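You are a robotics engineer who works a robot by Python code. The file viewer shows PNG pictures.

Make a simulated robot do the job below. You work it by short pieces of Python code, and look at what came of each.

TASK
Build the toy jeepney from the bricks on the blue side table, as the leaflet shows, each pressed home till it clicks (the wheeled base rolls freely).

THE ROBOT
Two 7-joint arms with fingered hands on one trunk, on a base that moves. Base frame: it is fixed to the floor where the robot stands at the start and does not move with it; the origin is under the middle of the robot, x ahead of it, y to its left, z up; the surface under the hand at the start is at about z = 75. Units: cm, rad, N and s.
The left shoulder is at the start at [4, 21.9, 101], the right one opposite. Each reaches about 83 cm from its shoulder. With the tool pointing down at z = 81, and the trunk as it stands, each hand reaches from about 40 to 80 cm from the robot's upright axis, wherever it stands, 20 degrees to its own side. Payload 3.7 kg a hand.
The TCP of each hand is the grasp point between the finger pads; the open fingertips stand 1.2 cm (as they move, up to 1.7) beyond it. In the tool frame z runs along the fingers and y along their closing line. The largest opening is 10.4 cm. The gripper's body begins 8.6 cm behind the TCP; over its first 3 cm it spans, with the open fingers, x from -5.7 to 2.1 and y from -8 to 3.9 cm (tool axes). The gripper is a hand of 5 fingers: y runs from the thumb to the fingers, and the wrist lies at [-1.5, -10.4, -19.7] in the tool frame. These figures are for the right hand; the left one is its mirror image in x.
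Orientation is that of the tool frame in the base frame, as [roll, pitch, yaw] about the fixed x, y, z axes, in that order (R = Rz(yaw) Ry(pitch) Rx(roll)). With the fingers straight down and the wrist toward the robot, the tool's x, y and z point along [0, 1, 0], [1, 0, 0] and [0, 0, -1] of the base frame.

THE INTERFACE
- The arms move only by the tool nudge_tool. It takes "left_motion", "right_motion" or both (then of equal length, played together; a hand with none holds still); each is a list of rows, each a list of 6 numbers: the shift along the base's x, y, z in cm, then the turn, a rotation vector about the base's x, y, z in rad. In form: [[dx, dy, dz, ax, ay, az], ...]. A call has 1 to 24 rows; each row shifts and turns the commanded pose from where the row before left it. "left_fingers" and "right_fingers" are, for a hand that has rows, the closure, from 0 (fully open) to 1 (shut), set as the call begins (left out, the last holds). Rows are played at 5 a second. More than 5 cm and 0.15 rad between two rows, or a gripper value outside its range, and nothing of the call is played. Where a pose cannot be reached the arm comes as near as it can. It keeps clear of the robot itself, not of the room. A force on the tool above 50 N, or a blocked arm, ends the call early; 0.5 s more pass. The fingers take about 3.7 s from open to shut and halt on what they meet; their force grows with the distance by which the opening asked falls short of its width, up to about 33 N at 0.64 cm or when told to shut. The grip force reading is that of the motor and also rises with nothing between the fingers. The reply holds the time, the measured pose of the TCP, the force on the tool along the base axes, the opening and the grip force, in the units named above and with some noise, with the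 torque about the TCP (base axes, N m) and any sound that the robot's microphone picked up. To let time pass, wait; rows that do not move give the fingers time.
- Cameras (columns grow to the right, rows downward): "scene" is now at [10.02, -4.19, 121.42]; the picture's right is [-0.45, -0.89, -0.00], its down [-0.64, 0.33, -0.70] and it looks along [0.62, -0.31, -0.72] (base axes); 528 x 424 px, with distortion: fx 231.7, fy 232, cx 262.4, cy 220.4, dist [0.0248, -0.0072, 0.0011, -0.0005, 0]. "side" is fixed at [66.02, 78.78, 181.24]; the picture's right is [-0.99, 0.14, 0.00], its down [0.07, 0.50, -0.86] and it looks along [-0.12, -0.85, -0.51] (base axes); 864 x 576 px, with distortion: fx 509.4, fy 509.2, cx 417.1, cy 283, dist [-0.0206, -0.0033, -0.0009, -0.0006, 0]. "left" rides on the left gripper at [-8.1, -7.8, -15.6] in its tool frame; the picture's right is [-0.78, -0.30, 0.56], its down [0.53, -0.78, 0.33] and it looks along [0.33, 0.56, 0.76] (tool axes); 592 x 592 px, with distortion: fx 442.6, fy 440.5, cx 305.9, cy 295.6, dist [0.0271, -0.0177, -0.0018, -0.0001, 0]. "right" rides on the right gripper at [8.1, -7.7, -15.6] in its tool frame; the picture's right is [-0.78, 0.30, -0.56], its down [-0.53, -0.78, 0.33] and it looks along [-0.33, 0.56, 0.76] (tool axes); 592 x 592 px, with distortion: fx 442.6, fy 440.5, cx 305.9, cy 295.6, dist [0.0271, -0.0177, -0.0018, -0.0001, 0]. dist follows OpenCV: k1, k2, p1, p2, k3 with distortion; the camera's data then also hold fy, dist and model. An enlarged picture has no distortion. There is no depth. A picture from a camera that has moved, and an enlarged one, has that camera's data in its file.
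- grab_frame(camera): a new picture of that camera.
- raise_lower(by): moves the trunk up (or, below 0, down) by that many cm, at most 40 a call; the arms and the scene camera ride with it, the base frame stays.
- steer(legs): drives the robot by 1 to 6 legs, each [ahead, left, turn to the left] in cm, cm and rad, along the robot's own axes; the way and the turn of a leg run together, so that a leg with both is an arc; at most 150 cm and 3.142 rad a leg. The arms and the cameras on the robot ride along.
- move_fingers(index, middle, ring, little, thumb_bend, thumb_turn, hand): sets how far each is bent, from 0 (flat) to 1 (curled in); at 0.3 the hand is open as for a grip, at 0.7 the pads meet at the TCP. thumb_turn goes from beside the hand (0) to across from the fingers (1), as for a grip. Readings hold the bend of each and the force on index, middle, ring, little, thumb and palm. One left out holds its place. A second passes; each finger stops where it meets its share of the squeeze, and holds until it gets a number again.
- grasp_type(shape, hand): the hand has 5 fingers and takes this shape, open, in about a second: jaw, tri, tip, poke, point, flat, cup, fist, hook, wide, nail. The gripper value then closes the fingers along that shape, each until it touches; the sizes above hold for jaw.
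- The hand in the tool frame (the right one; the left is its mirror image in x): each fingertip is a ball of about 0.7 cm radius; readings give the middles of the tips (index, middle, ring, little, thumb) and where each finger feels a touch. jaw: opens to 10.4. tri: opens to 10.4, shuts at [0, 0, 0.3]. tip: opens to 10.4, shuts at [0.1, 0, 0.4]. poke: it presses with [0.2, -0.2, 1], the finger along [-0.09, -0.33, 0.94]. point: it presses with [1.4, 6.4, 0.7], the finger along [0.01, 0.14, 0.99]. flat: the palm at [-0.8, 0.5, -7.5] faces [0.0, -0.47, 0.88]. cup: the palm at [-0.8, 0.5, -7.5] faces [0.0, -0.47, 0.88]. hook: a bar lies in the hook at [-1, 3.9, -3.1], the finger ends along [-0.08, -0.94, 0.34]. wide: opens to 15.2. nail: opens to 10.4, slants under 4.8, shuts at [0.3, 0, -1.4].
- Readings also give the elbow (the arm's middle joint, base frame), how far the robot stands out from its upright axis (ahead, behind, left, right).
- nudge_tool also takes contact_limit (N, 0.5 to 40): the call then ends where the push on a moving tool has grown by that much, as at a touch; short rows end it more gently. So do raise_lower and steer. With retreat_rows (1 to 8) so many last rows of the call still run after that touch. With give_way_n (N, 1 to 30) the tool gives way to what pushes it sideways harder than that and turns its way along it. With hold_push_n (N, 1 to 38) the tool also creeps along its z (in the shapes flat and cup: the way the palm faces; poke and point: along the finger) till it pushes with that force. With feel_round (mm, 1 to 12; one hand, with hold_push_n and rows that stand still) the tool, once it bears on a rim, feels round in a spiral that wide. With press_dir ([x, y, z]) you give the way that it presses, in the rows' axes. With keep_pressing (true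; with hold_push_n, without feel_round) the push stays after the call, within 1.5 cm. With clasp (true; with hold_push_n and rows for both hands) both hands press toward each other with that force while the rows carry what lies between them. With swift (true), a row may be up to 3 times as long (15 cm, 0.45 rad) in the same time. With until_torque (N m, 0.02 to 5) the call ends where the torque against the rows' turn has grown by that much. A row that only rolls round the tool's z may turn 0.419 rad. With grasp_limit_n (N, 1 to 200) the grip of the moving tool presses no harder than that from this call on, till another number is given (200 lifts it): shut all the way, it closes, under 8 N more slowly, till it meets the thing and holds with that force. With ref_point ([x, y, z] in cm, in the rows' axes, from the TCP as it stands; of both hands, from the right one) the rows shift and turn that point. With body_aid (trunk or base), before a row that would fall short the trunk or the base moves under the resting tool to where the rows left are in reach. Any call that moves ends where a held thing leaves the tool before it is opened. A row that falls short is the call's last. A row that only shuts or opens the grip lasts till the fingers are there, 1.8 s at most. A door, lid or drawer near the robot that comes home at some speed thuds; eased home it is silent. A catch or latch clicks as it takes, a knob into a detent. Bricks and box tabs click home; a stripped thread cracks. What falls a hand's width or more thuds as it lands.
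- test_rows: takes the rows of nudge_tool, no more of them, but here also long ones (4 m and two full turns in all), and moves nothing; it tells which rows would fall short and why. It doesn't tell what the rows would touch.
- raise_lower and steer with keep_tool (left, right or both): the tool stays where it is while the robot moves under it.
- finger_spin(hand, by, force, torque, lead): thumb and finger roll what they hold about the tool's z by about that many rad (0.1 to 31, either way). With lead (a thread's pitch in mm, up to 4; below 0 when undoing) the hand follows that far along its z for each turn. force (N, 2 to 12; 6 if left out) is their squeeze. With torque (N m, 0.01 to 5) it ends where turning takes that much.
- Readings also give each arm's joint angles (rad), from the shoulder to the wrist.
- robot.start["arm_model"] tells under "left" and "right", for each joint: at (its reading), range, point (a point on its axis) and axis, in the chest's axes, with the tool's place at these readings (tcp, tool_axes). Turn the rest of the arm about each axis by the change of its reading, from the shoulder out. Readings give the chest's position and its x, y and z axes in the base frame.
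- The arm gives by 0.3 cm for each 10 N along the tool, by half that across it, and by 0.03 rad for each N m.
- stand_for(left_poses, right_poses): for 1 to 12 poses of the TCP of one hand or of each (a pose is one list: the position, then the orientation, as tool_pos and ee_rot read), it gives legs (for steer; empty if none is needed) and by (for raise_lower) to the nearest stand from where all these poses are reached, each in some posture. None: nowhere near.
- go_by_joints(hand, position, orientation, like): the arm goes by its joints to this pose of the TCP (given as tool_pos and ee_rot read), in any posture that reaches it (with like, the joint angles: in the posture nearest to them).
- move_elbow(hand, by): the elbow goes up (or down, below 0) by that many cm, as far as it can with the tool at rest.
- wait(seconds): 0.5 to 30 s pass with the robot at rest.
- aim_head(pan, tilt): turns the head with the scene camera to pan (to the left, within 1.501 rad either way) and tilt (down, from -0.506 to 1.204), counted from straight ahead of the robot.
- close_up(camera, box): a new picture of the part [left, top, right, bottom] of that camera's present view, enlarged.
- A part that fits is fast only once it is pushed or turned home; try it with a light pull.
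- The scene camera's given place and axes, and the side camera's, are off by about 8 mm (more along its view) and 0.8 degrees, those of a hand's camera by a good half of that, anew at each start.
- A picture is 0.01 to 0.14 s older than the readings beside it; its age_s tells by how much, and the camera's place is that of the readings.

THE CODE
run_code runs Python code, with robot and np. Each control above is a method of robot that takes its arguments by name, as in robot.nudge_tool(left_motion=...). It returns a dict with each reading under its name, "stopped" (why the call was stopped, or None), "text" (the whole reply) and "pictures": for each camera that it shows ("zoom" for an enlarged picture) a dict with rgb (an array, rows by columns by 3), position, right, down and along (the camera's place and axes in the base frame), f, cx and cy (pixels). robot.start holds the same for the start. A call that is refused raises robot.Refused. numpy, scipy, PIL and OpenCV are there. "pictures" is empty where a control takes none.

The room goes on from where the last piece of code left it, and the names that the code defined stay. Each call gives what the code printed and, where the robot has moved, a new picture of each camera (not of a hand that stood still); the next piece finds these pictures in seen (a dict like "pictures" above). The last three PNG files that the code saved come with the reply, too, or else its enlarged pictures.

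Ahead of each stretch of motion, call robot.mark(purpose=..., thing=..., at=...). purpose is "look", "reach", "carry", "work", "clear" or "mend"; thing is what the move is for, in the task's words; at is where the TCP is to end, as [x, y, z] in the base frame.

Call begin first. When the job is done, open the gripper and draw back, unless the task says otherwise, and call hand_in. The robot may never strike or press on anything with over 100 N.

Request:
begin()

```text
The code runs in /workdir/runs/start0.
clock: 0.0
left_tool_pos: [54.54, 1.16, 104.38]
left_ee_rot: [-3.139, 0.0, 1.57]
left_contact_force: [-0.6, -0.3, -0.2]
left_moment: [-0.01, 0.03, 0.02]
left_finger_gap: 10.35
left_grip_force: 0.1
left_shape: jaw
left_bend: [0.3, 0.3, 0.3, 0.3, 0.3, 0.97]
left_finger forces: [0.0, 0.0, 0.0, 0.0, 0.1, 0.0]
left_fingertips: [[-0.55, 5.84, 0.33], [1.12, 5.87, 0.4], [2.83, 5.96, -0.03], [4.28, 5.72, -1.88], [-0.05, -5.94, 0.17]]
left_joint angles: [1.934, 0.237, -1.318, 1.356, -1.88, 1.686, -2.077]
left_elbow: [33.0, 27.57, 112.26]
right_tool_pos: [40.23, -37.69, 108.8]
right_ee_rot: [3.141, 0.001, 1.572]
right_contact_force: [-0.3, -0.7, 0.5]
right_moment: [0.04, 0.04, -0.01]
right_finger_gap: 10.37
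right_grip_force: 0.1
right_shape: jaw
right_bend: [0.3, 0.3, 0.3, 0.3, 0.3, 0.97]
right_finger forces: [0.1, 0.0, 0.0, 0.0, 0.0, 0.0]
right_fingertips: [[0.6, 5.77, 0.32], [-1.1, 5.89, 0.4], [-2.74, 5.92, 0.02], [-4.27, 5.67, -1.92], [0.03, -5.93, 0.18]]
right_joint angles: [1.71, 1.15, -0.688, 1.784, -1.695, 2.012, -2.627]
right_elbow: [17.63, -50.46, 104.54]
trunk travel left (down, up): [-24.6, 22.5]
robot x, y, heading: [-0.01, 0.01, -0.005]
stands out: [62.2, 42.0, 34.5, 58.0]
chest position: [0.03, -0.2, 100.8]
chest axes: [[1.0, 0.0, -0.0015], [0.0, 1.0, 0.0017], [0.0015, -0.0017, 1.0]]
head pan, tilt: [-0.469, 0.799]
at 0 s; pictures: scene, right, left, side
```

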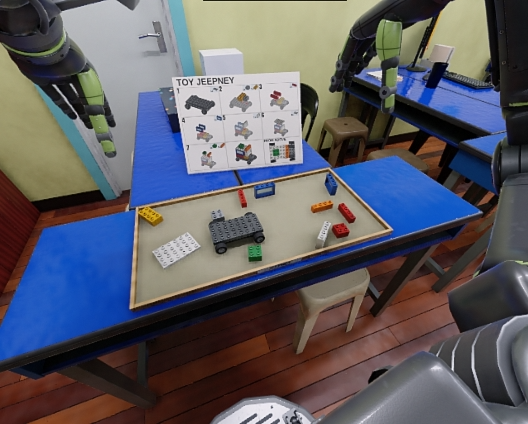

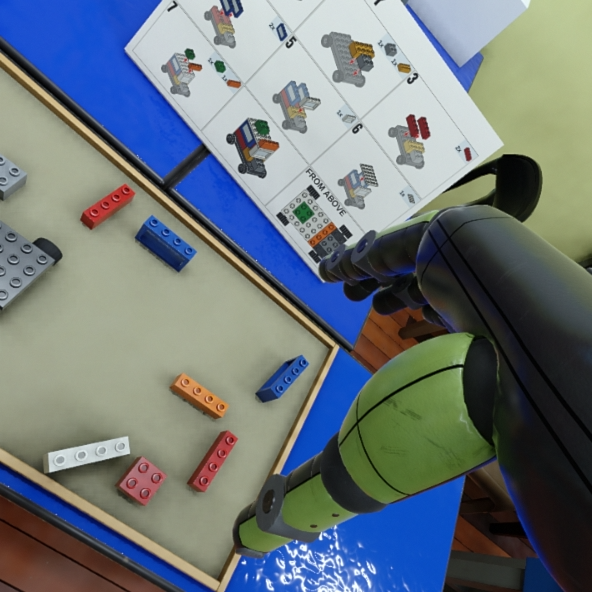

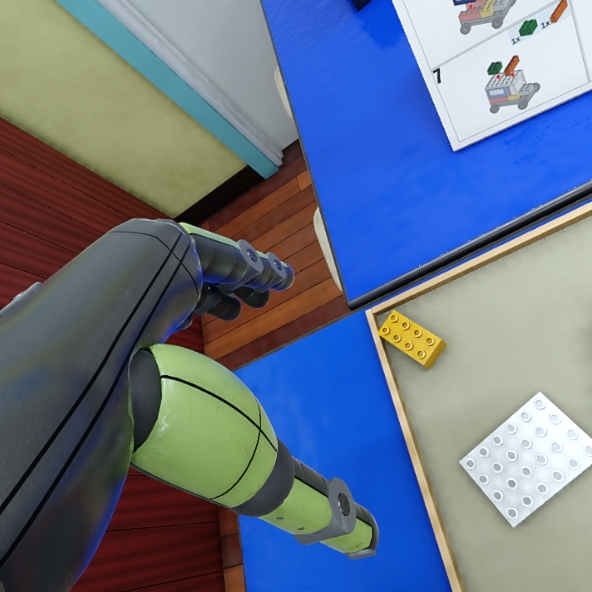

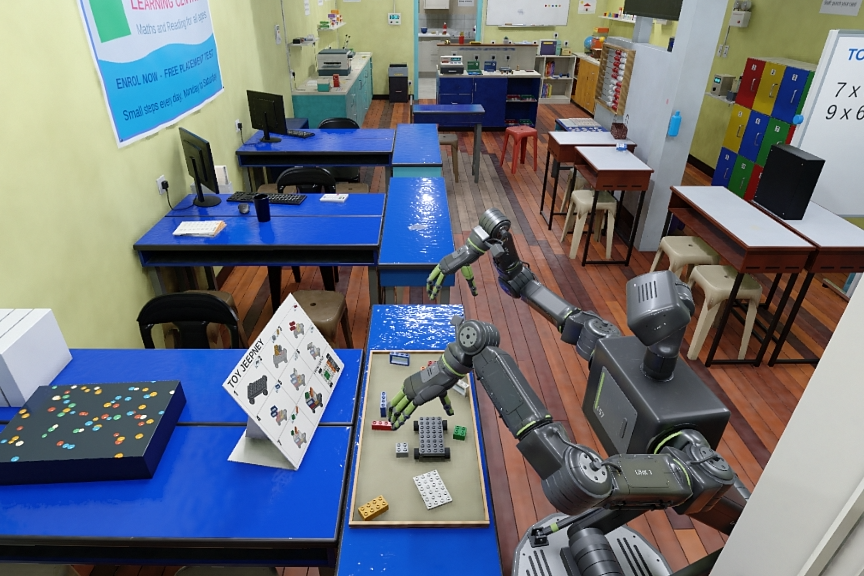

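```python
from PIL import Image
import os
def sv(r,name):
    p=r['pictures']; k=list(p.keys())[0]
    Image.fromarray(np.asarray(p[k]['rgb']).astype('uint8')).save(name)
    return p[k]
r=robot.close_up(camera='scene',box=[165,65,315,180]); p=sv(r,'leaf.png'); print(r['text'],p['rgb'].shape,{k:v for k,v in p.items() if k!='rgb'})
r=robot.close_up(camera='right',box=[200,0,500,300]); p=sv(r,'leaf2.png');print(p['rgb'].shape)
r=robot.close_up(camera='scene',box=[120,160,400,320]); p=sv(r,'tray.png')
print(robot.start.keys())
print(robot.start['arm_model'])
```

```text
3.53 times; it has an f, cx and cy of its own (425, 528, 3) {'position': array([ 10.02,  -4.19, 121.42]), 'right': array([-0.4531, -0.8915, -0.0009]), 'down': array([-0.6402,  0.326 , -0.6956]), 'along': array([ 0.6204, -0.3146, -0.7184]), 'f': 818.3, 'cx': 342.3, 'cy': 555.3, 'age_s': 0.087}
(592, 592, 3)
dict_keys(['stopped', 'text', 'clock', 'left_tool_pos', 'left_ee_rot', 'left_contact_force', 'left_moment', 'left_finger_gap', 'left_grip_force', 'left_shape', 'left_bend', 'left_finger forces', 'left_fingertips', 'left_joint angles', 'left_elbow', 'right_tool_pos', 'right_ee_rot', 'right_contact_force', 'right_moment', 'right_finger_gap', 'right_grip_force', 'right_shape', 'right_bend', 'right_finger forces', 'right_fingertips', 'right_joint angles', 'right_elbow', 'trunk travel left (down, up)', 'robot x, y, heading', 'stands out', 'chest position', 'chest axes', 'head pan, tilt', 'pictures', 'arm_model'])
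{'left': {'at': [1.93417, 0.23789, -1.31772, 1.3556, -1.88007, 1.68529, -2.07659], 'range': [[-1.15192, 2.96706], [-0.40143, 2.56563], [-2.56563, 2.56563], [0.03491, 2.51327], [-2.86234, 2.86234], [-2.00713, 2.00713], [-3.00197, 3.00197]], 'point': [[3.85, 15.23, 0.04], [3.85, 22.09, 0.03], [12.49, 24.33, 3.32], [32.9, 27.7, 11.65], [37.57, 20.43, 15.78], [43.84, 3.14, 23.42], [47.16, 3.13, 19.03]], 'axis': [[0.0, -1.0, 0.0017], [-0.3568, 0.0016, 0.9342], [-0.9079, -0.2363, -0.3463], [0.4006, -0.2448, -0.883], [-0.3148, 0.8682, -0.3836], [0.6977, 0.4857, 0.5266], [-0.6033, 0.0019, 0.7975]], 'slides': [False, False, False, False, False, False, False], 'tcp': [54.32, 1.6, 3.72], 'tool_axes': [[0.0001, 1.0, -0.0024], [1.0, -0.0001, 0.0019], [0.0019, -0.0024, -1.0]]}, 'right': {'at': [1.7106, 1.1507, -0.68801, 1.7832, -1.69471, 2.01202, -2.6269], 'range': [[-1.15192, 2.96706], [-0.40143, 2.56563], [-2.56563, 2.56563], [0.03491, 2.51327], [-2.86234, 2.86234], [-2.00713, 2.00713], [-3.00197, 3.00197]], 'point': [[3.85, -14.89, 0.09], [3.85, -21.74, 0.1], [7.7, -30.43, 0.66], [17.59, -50.18, 3.66], [22.04, -47.67, 11.77], [29.4, -38.77, 27.99], [32.72, -38.78, 23.6]], 'axis': [[0.0, -1.0, 0.0017], [0.1409, -0.0017, -0.99], [0.4037, -0.913, 0.059], [-0.7878, -0.3141, 0.5299], [0.3697, 0.447, 0.8146], [-0.3916, 0.87, -0.2997], [0.604, -0.0027, -0.797]], 'slides': [False, False, False, False, False, False, False], 'tcp': [39.9, -37.33, 8.29], 'tool_axes': [[0.0008, 1.0, -0.0027], [1.0, -0.0008, 0.0028], [0.0028, -0.0027, -1.0]]}}
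at 0 s; pictures: leaf.png, leaf2.png, tray.png
```

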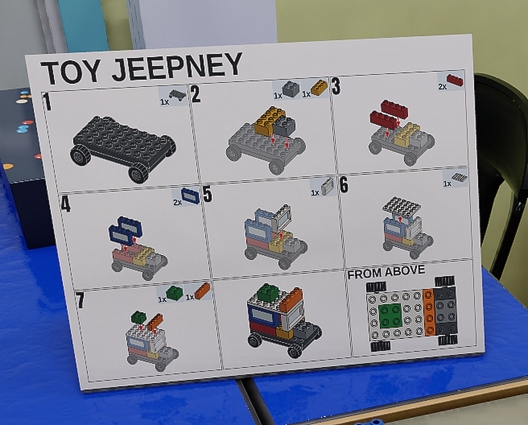

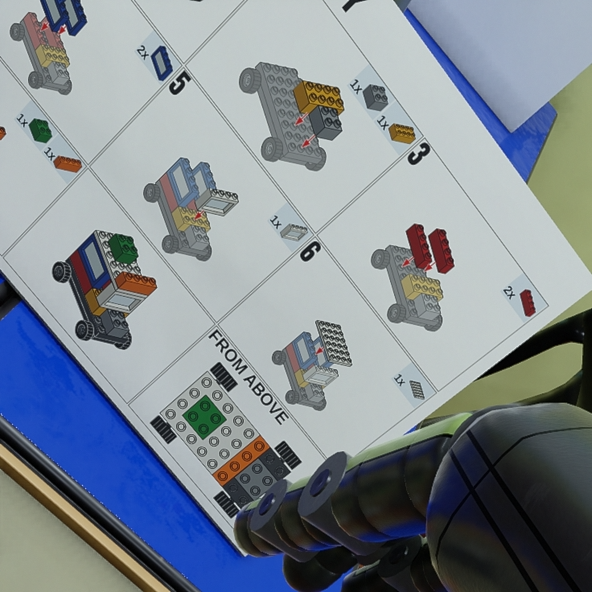

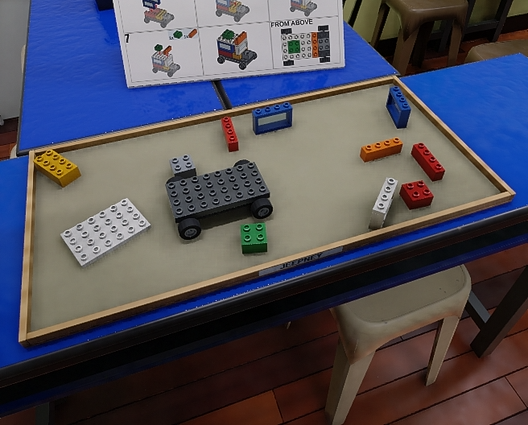

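```python
import cv2
def cu(cam,box):
    r=robot.close_up(camera=cam,box=box); p=r['pictures']; return p[list(p.keys())[0]]
def up(a,s): return cv2.resize(np.asarray(a).astype('uint8'),None,fx=s,fy=s,interpolation=cv2.INTER_CUBIC)
def save(a,n): Image.fromarray(np.asarray(a).astype('uint8')).save(n)
a=cu('scene',[172,80,260,150]); save(up(a['rgb'],2.4),'a.png')
a=cu('scene',[217,78,305,148]); save(up(a['rgb'],2.4),'b.png')
a=cu('scene',[190,110,305,180]); save(up(a['rgb'],2.4),'c.png')
```

```text
at 0 s; pictures: a.png, b.png, c.png
```

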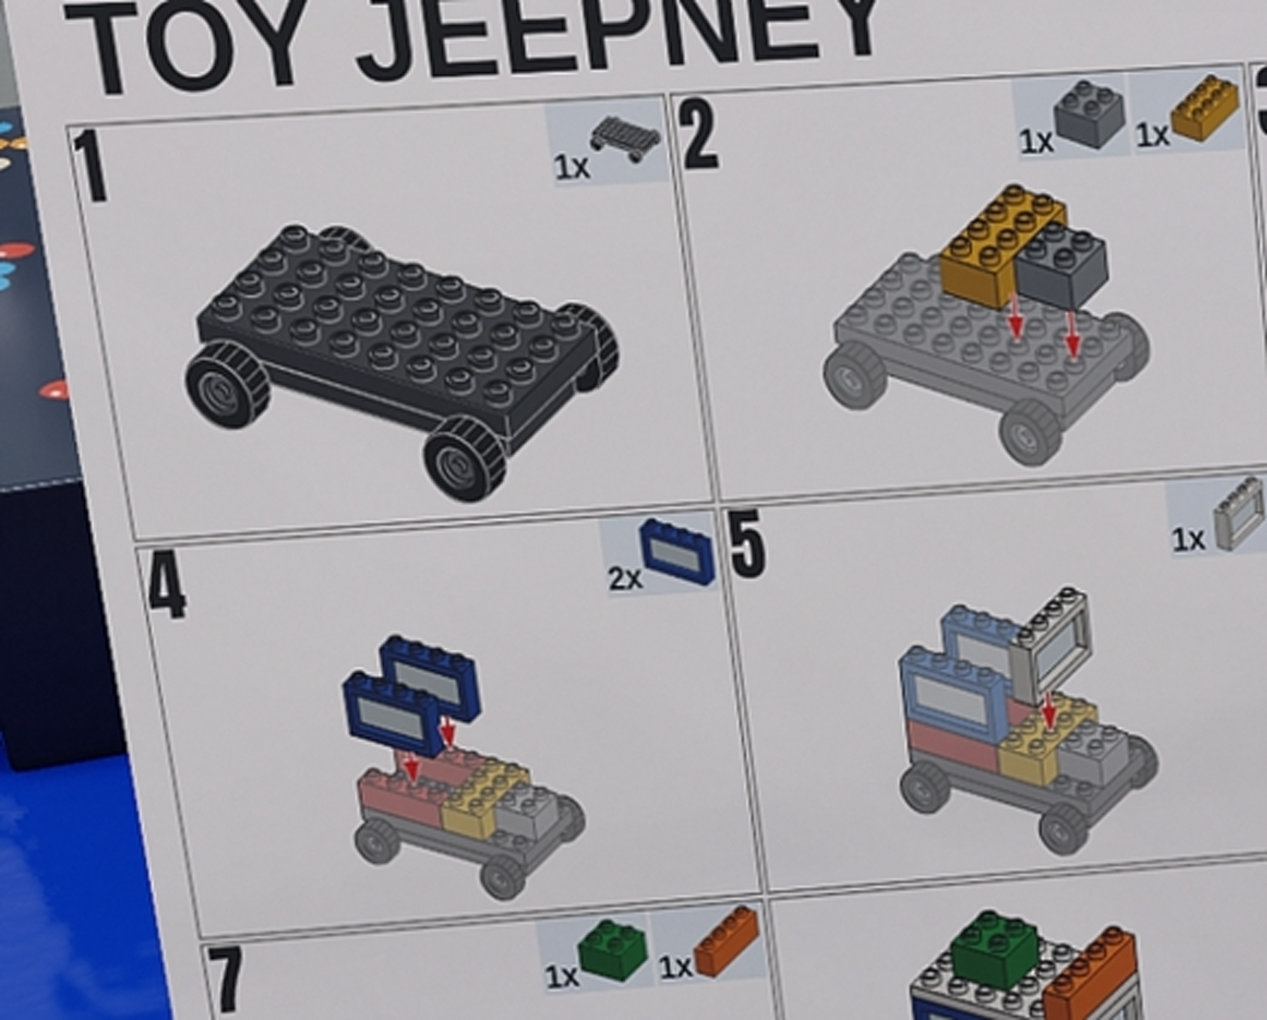

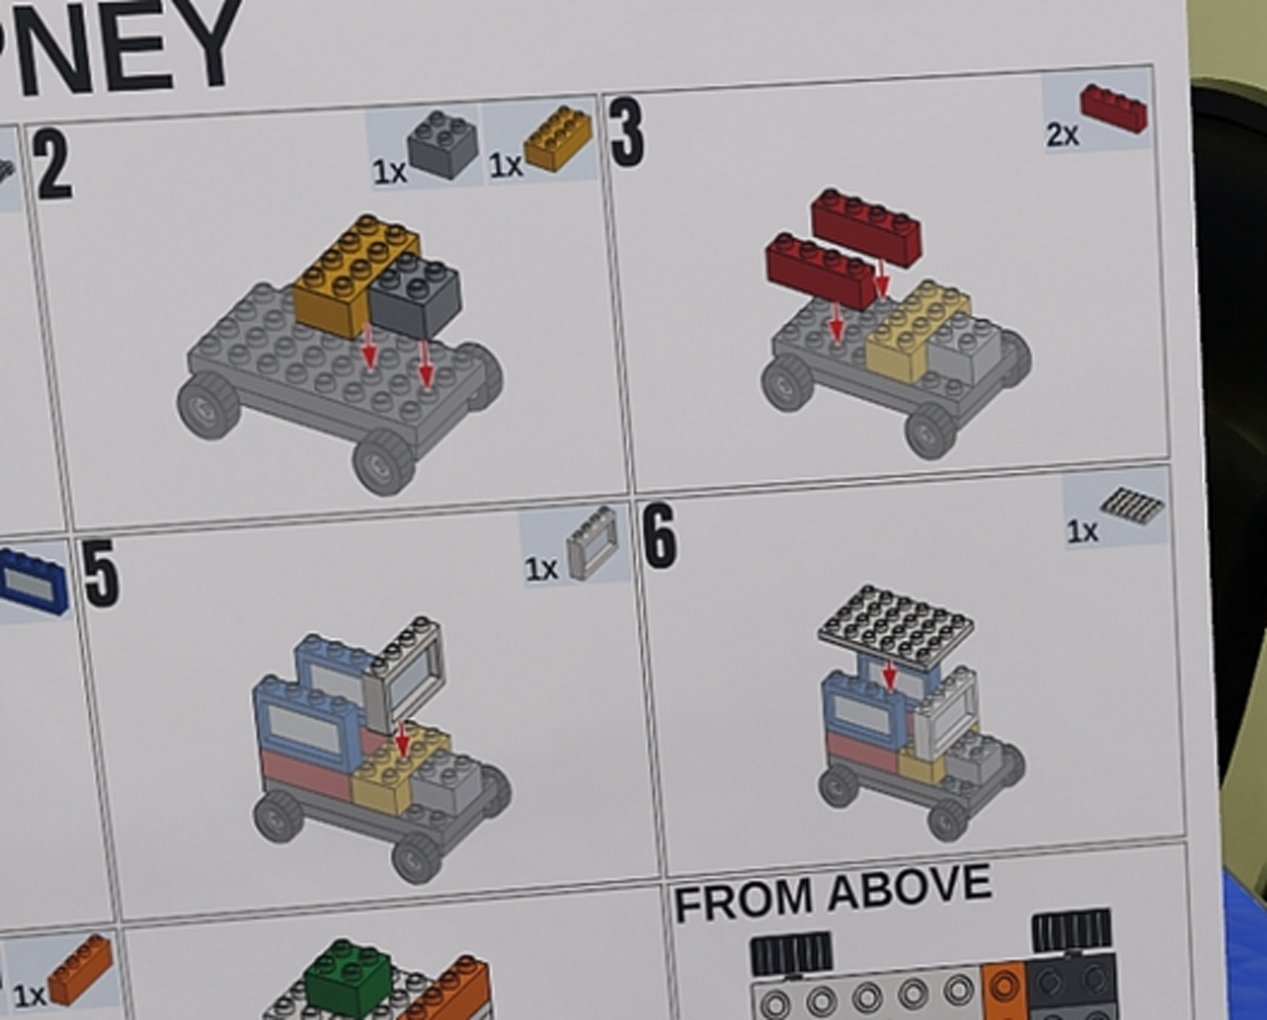

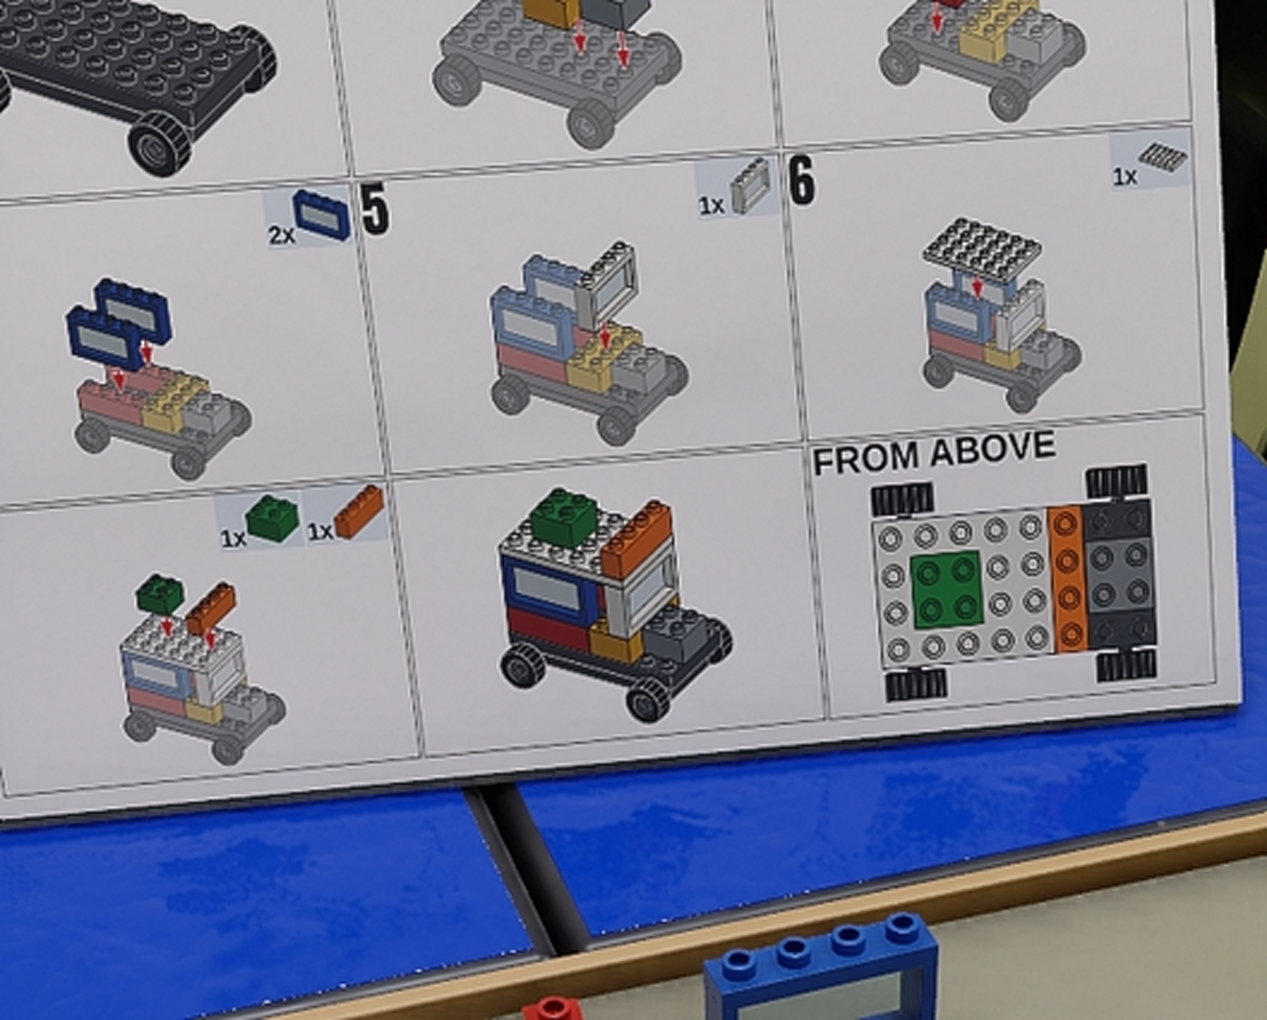

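```python
def rot(a,ang,s=1.6):
    a=np.asarray(a).astype('uint8');h,w=a.shape[:2]
    M=cv2.getRotationMatrix2D((w/2,h/2),ang,s); M[:,2]+=[w*(s-1)/2,h*(s-1)/2]
    return cv2.warpAffine(a,M,(int(w*s),int(h*s)),flags=cv2.INTER_CUBIC)
ims=[]
for b in ([305,10,405,110],[365,90,465,190],[180,-0,280,100],[250,55,350,155],[310,135,410,235],[200,95,305,200]):
    ims.append(rot(cu('right',b)['rgb'],50,1.3))
save(np.hstack(ims[0:2]),'a.png');save(np.hstack(ims[2:4]),'b.png');save(np.hstack(ims[4:6]),'c.png')
```

```text
at 0 s; pictures: a.png, b.png, c.png
```

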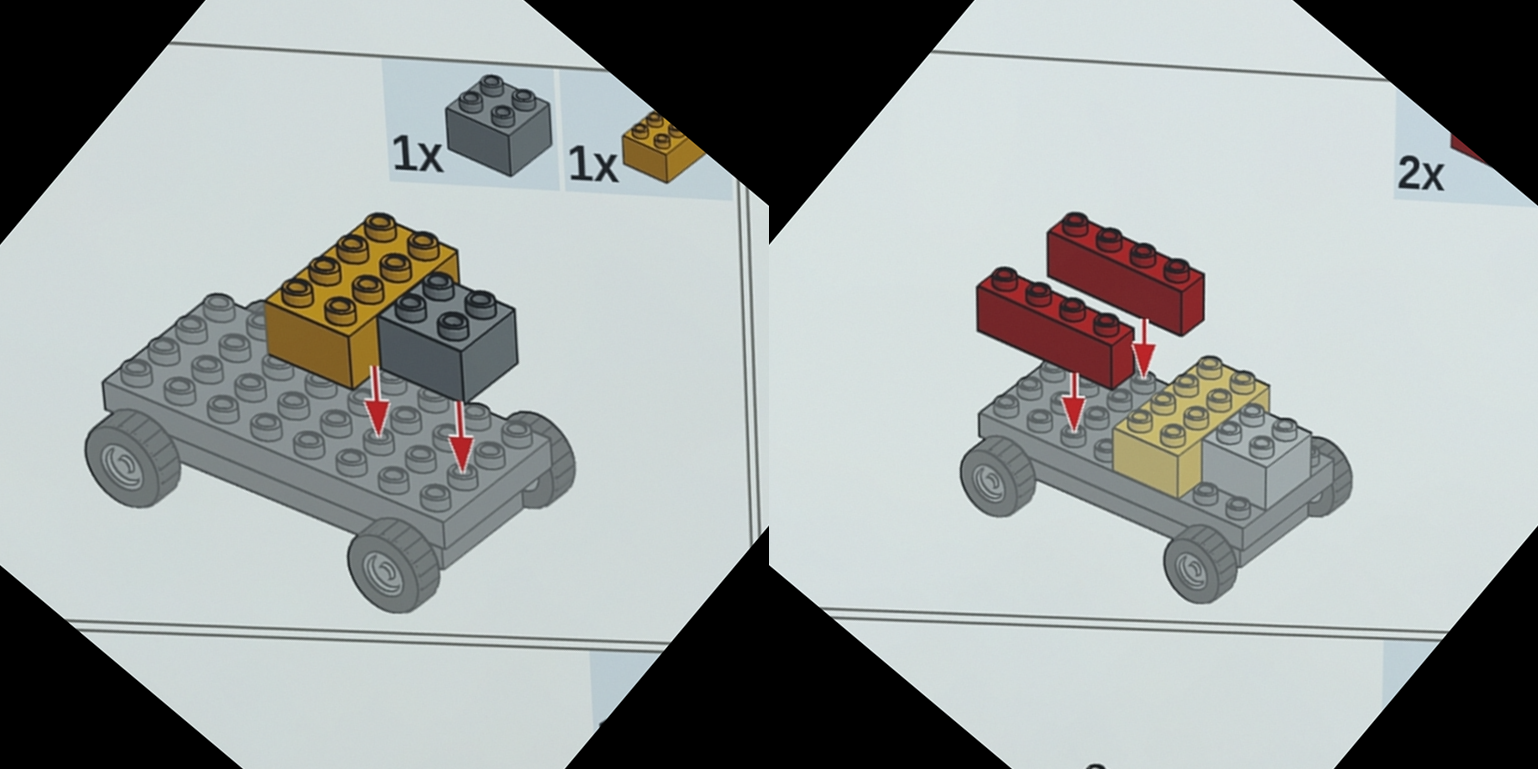

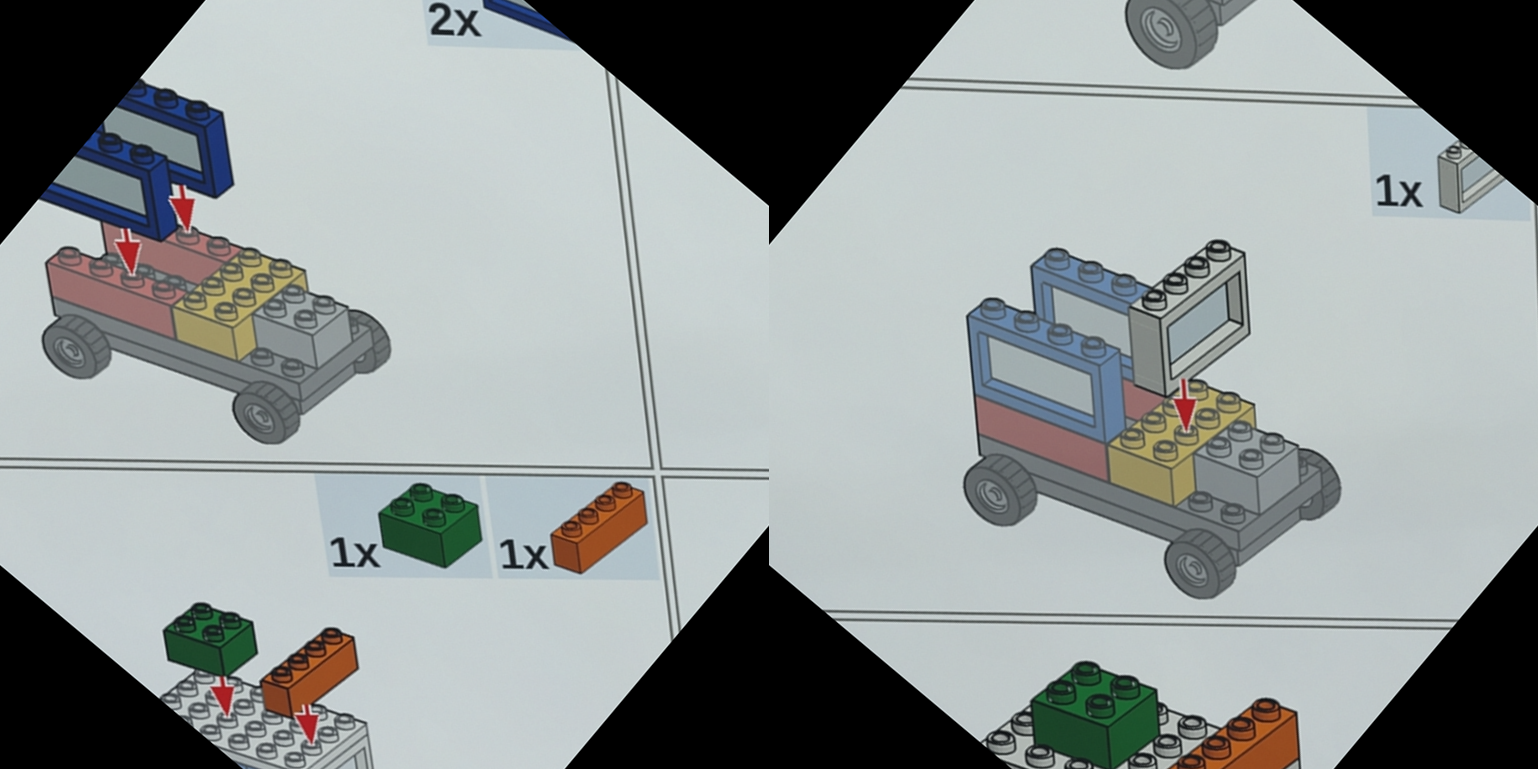

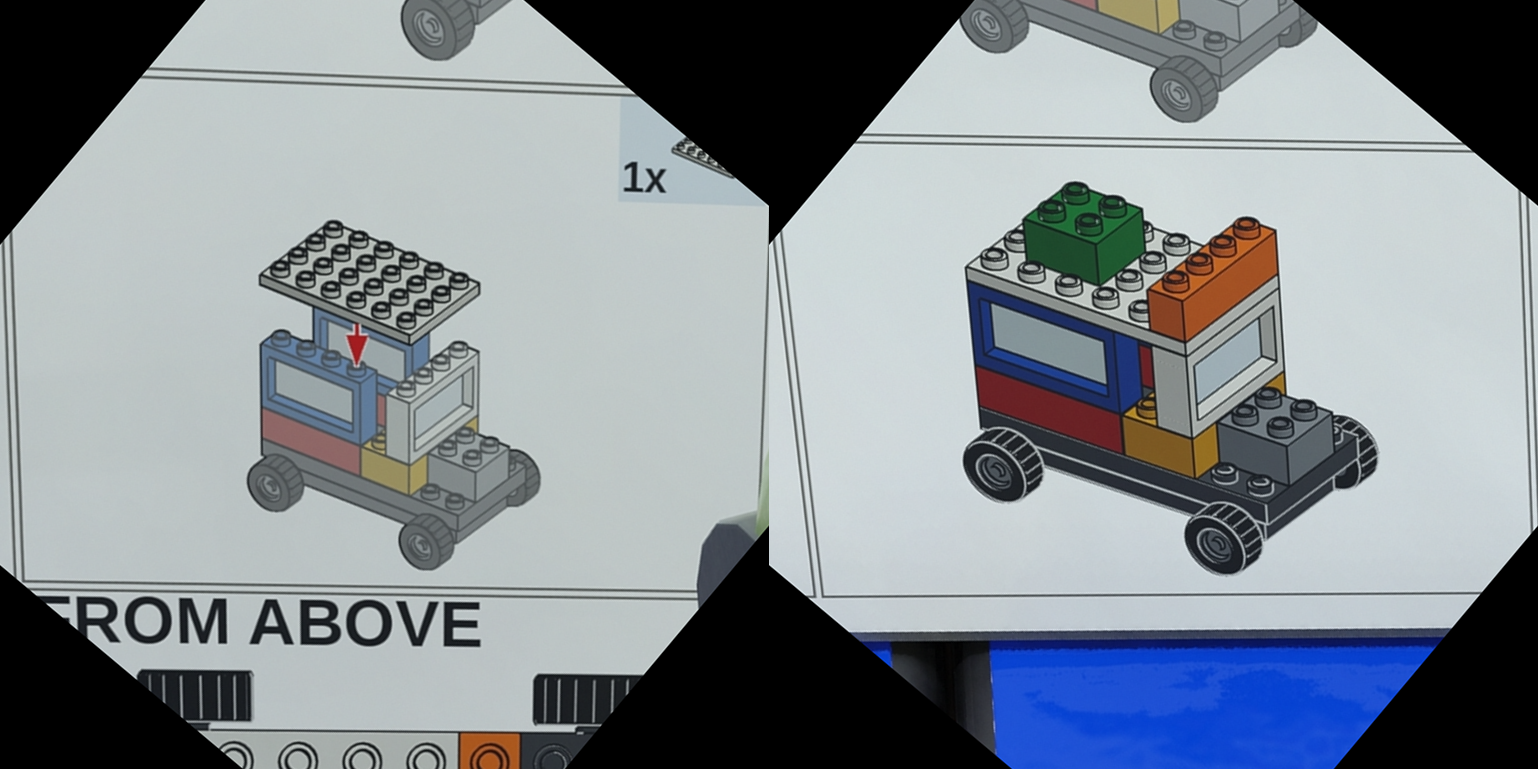

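```python
S1=cu('scene',[130,190,230,270]); save(up(S1['rgb'],2),'a.png')
S2=cu('scene',[195,180,295,270]); save(up(S2['rgb'],2),'b.png')
S3=cu('scene',[285,170,385,255]); save(up(S3['rgb'],2),'c.png')
for p in (S1,S2,S3): print(p['rgb'].shape,{k:v for k,v in p.items() if k!='rgb'})
for c,p in robot.start['pictures'].items(): print(c,{k:v for k,v in p.items() if k!='rgb'})
```

```text
(425, 528, 3) {'position': array([ 10.02,  -4.19, 121.42]), 'right': array([-0.4531, -0.8915, -0.0009]), 'down': array([-0.6402,  0.326 , -0.6956]), 'along': array([ 0.6204, -0.3146, -0.7184]), 'f': 1234.4, 'cx': 699.8, 'cy': 161.6, 'age_s': 0.087}
(425, 528, 3) {'position': array([ 10.02,  -4.19, 121.42]), 'right': array([-0.4531, -0.8915, -0.0009]), 'down': array([-0.6402,  0.326 , -0.6956]), 'along': array([ 0.6204, -0.3146, -0.7184]), 'f': 1096.6, 'cx': 346.0, 'cy': 191.0, 'age_s': 0.087}
(425, 528, 3) {'position': array([ 10.02,  -4.19, 121.42]), 'right': array([-0.4531, -0.8915, -0.0009]), 'down': array([-0.6402,  0.326 , -0.6956]), 'along': array([ 0.6204, -0.3146, -0.7184]), 'f': 1160.3, 'cx': -98.1, 'cy': 251.9, 'age_s': 0.087}
scene {'position': array([ 10.02,  -4.19, 121.42]), 'right': array([-0.4531, -0.8915, -0.0009]), 'down': array([-0.6402,  0.326 , -0.6956]), 'along': array([ 0.6204, -0.3146, -0.7184]), 'f': 231.7, 'cx': 262.4, 'cy': 220.4, 'fy': 232.0, 'dist': array([ 0.0248, -0.0072,  0.0011, -0.0005,  0.    ]), 'model': 'radial', 'age_s': 0.087}
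right {'position': array([ 32.58, -29.64, 124.41]), 'right': array([ 0.2944, -0.7773,  0.5559]), 'down': array([-0.7771, -0.5334, -0.3343]), 'along': array([ 0.5563, -0.3335, -0.761 ]), 'f': 442.6, 'cx': 305.9, 'cy': 295.6, 'fy': 440.5, 'dist': array([ 0.0271, -0.0177, -0.0018, -0.0001,  0.    ]), 'model': 'radial', 'age_s': 0.066}
left {'position': array([ 47.  ,  -6.87, 119.92]), 'right': array([-0.297 , -0.7749, -0.558 ]), 'down': array([-0.7766,  0.5359, -0.3311]), 'along': array([ 0.5556,  0.335 , -0.7609]), 'f': 442.6, 'cx': 305.9, 'cy': 295.6, 'fy': 440.5, 'dist': array([ 0.0271, -0.0177, -0.0018, -0.0001,  0.    ]), 'model': 'radial', 'age_s': 0.087}
side {'position': array([ 66.02,  78.78, 181.24]), 'right': array([-0.9904,  0.138 ,  0.    ]), 'down': array([ 0.0701,  0.5031, -0.8614]), 'along': array([-0.1189, -0.8531, -0.5079]), 'f': 509.4, 'cx': 417.1, 'cy': 283.0, 'fy': 509.2, 'dist': array([-0.0206, -0.0033, -0.0009, -0.0006,  0.    ]), 'model': 'radial', 'age_s': 0.071}
at 0 s; pictures: a.png, b.png, c.png
```

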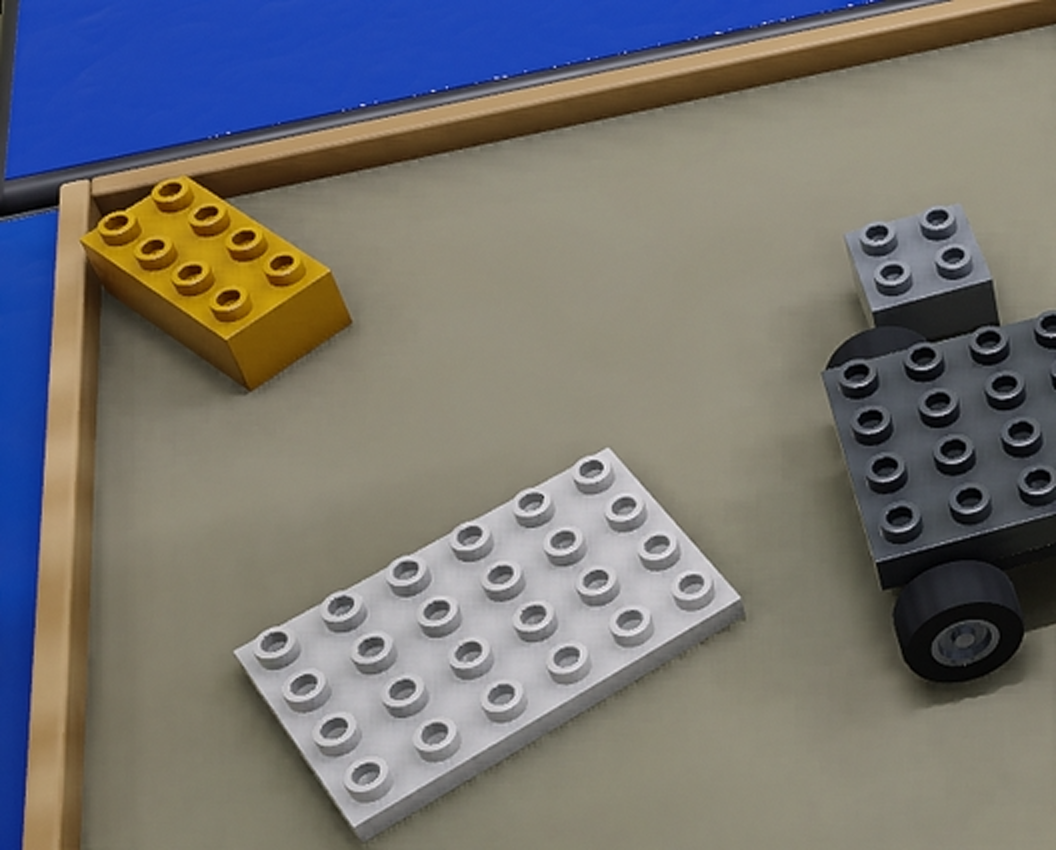

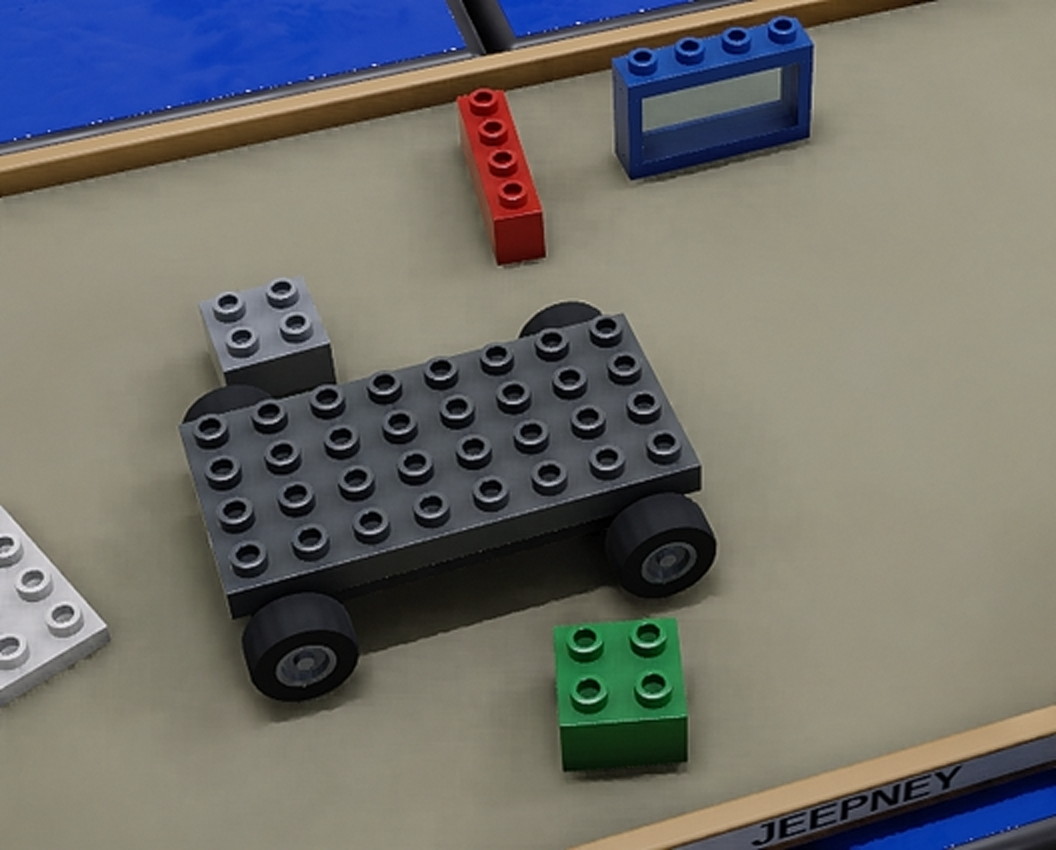

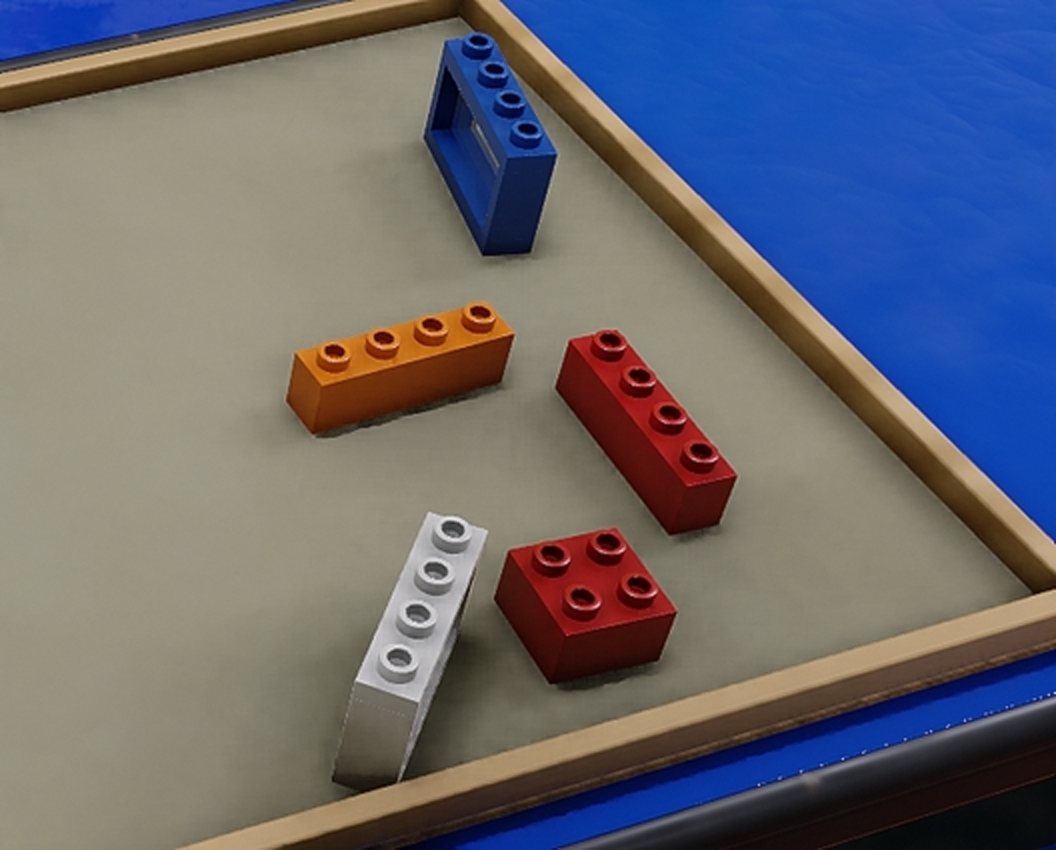

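```python
D1=cu('side',[345,345,495,530]); save(up(D1['rgb'],1.6),'a.png')
R1=cu('right',[0,130,200,330]); R2=cu('right',[30,290,320,580]); save(np.hstack([up(R1['rgb'],1.3),up(R2['rgb'],1.3)]),'b.png')
L1=cu('left',[362,300,592,530]); save(up(L1['rgb'],1.5),'c.png')
for p in (D1,R1,R2,L1): print(p['rgb'].shape,{k:v for k,v in p.items() if k!='rgb'})
```

```text
(576, 864, 3) {'position': array([ 66.02,  78.78, 181.24]), 'right': array([-0.9904,  0.138 ,  0.    ]), 'down': array([ 0.0701,  0.5031, -0.8614]), 'along': array([-0.1189, -0.8531, -0.5079]), 'f': 1570.5, 'cx': 422.6, 'cy': -191.3, 'age_s': 0.071}
(592, 592, 3) {'position': array([ 32.58, -29.64, 124.41]), 'right': array([ 0.2944, -0.7773,  0.5559]), 'down': array([-0.7771, -0.5334, -0.3343]), 'along': array([ 0.5563, -0.3335, -0.761 ]), 'f': 1311.0, 'cx': 900.9, 'cy': 489.3, 'age_s': 0.066}
(592, 592, 3) {'position': array([ 32.58, -29.64, 124.41]), 'right': array([ 0.2944, -0.7773,  0.5559]), 'down': array([-0.7771, -0.5334, -0.3343]), 'along': array([ 0.5563, -0.3335, -0.761 ]), 'f': 903.3, 'cx': 560.9, 'cy': 11.4, 'age_s': 0.066}
(592, 592, 3) {'position': array([ 47.  ,  -6.87, 119.92]), 'right': array([-0.297 , -0.7749, -0.558 ]), 'down': array([-0.7766,  0.5359, -0.3311]), 'along': array([ 0.5556,  0.335 , -0.7609]), 'f': 1137.6, 'cx': -140.8, 'cy': -11.4, 'age_s': 0.087}
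at 0 s; pictures: a.png, b.png, c.png
```

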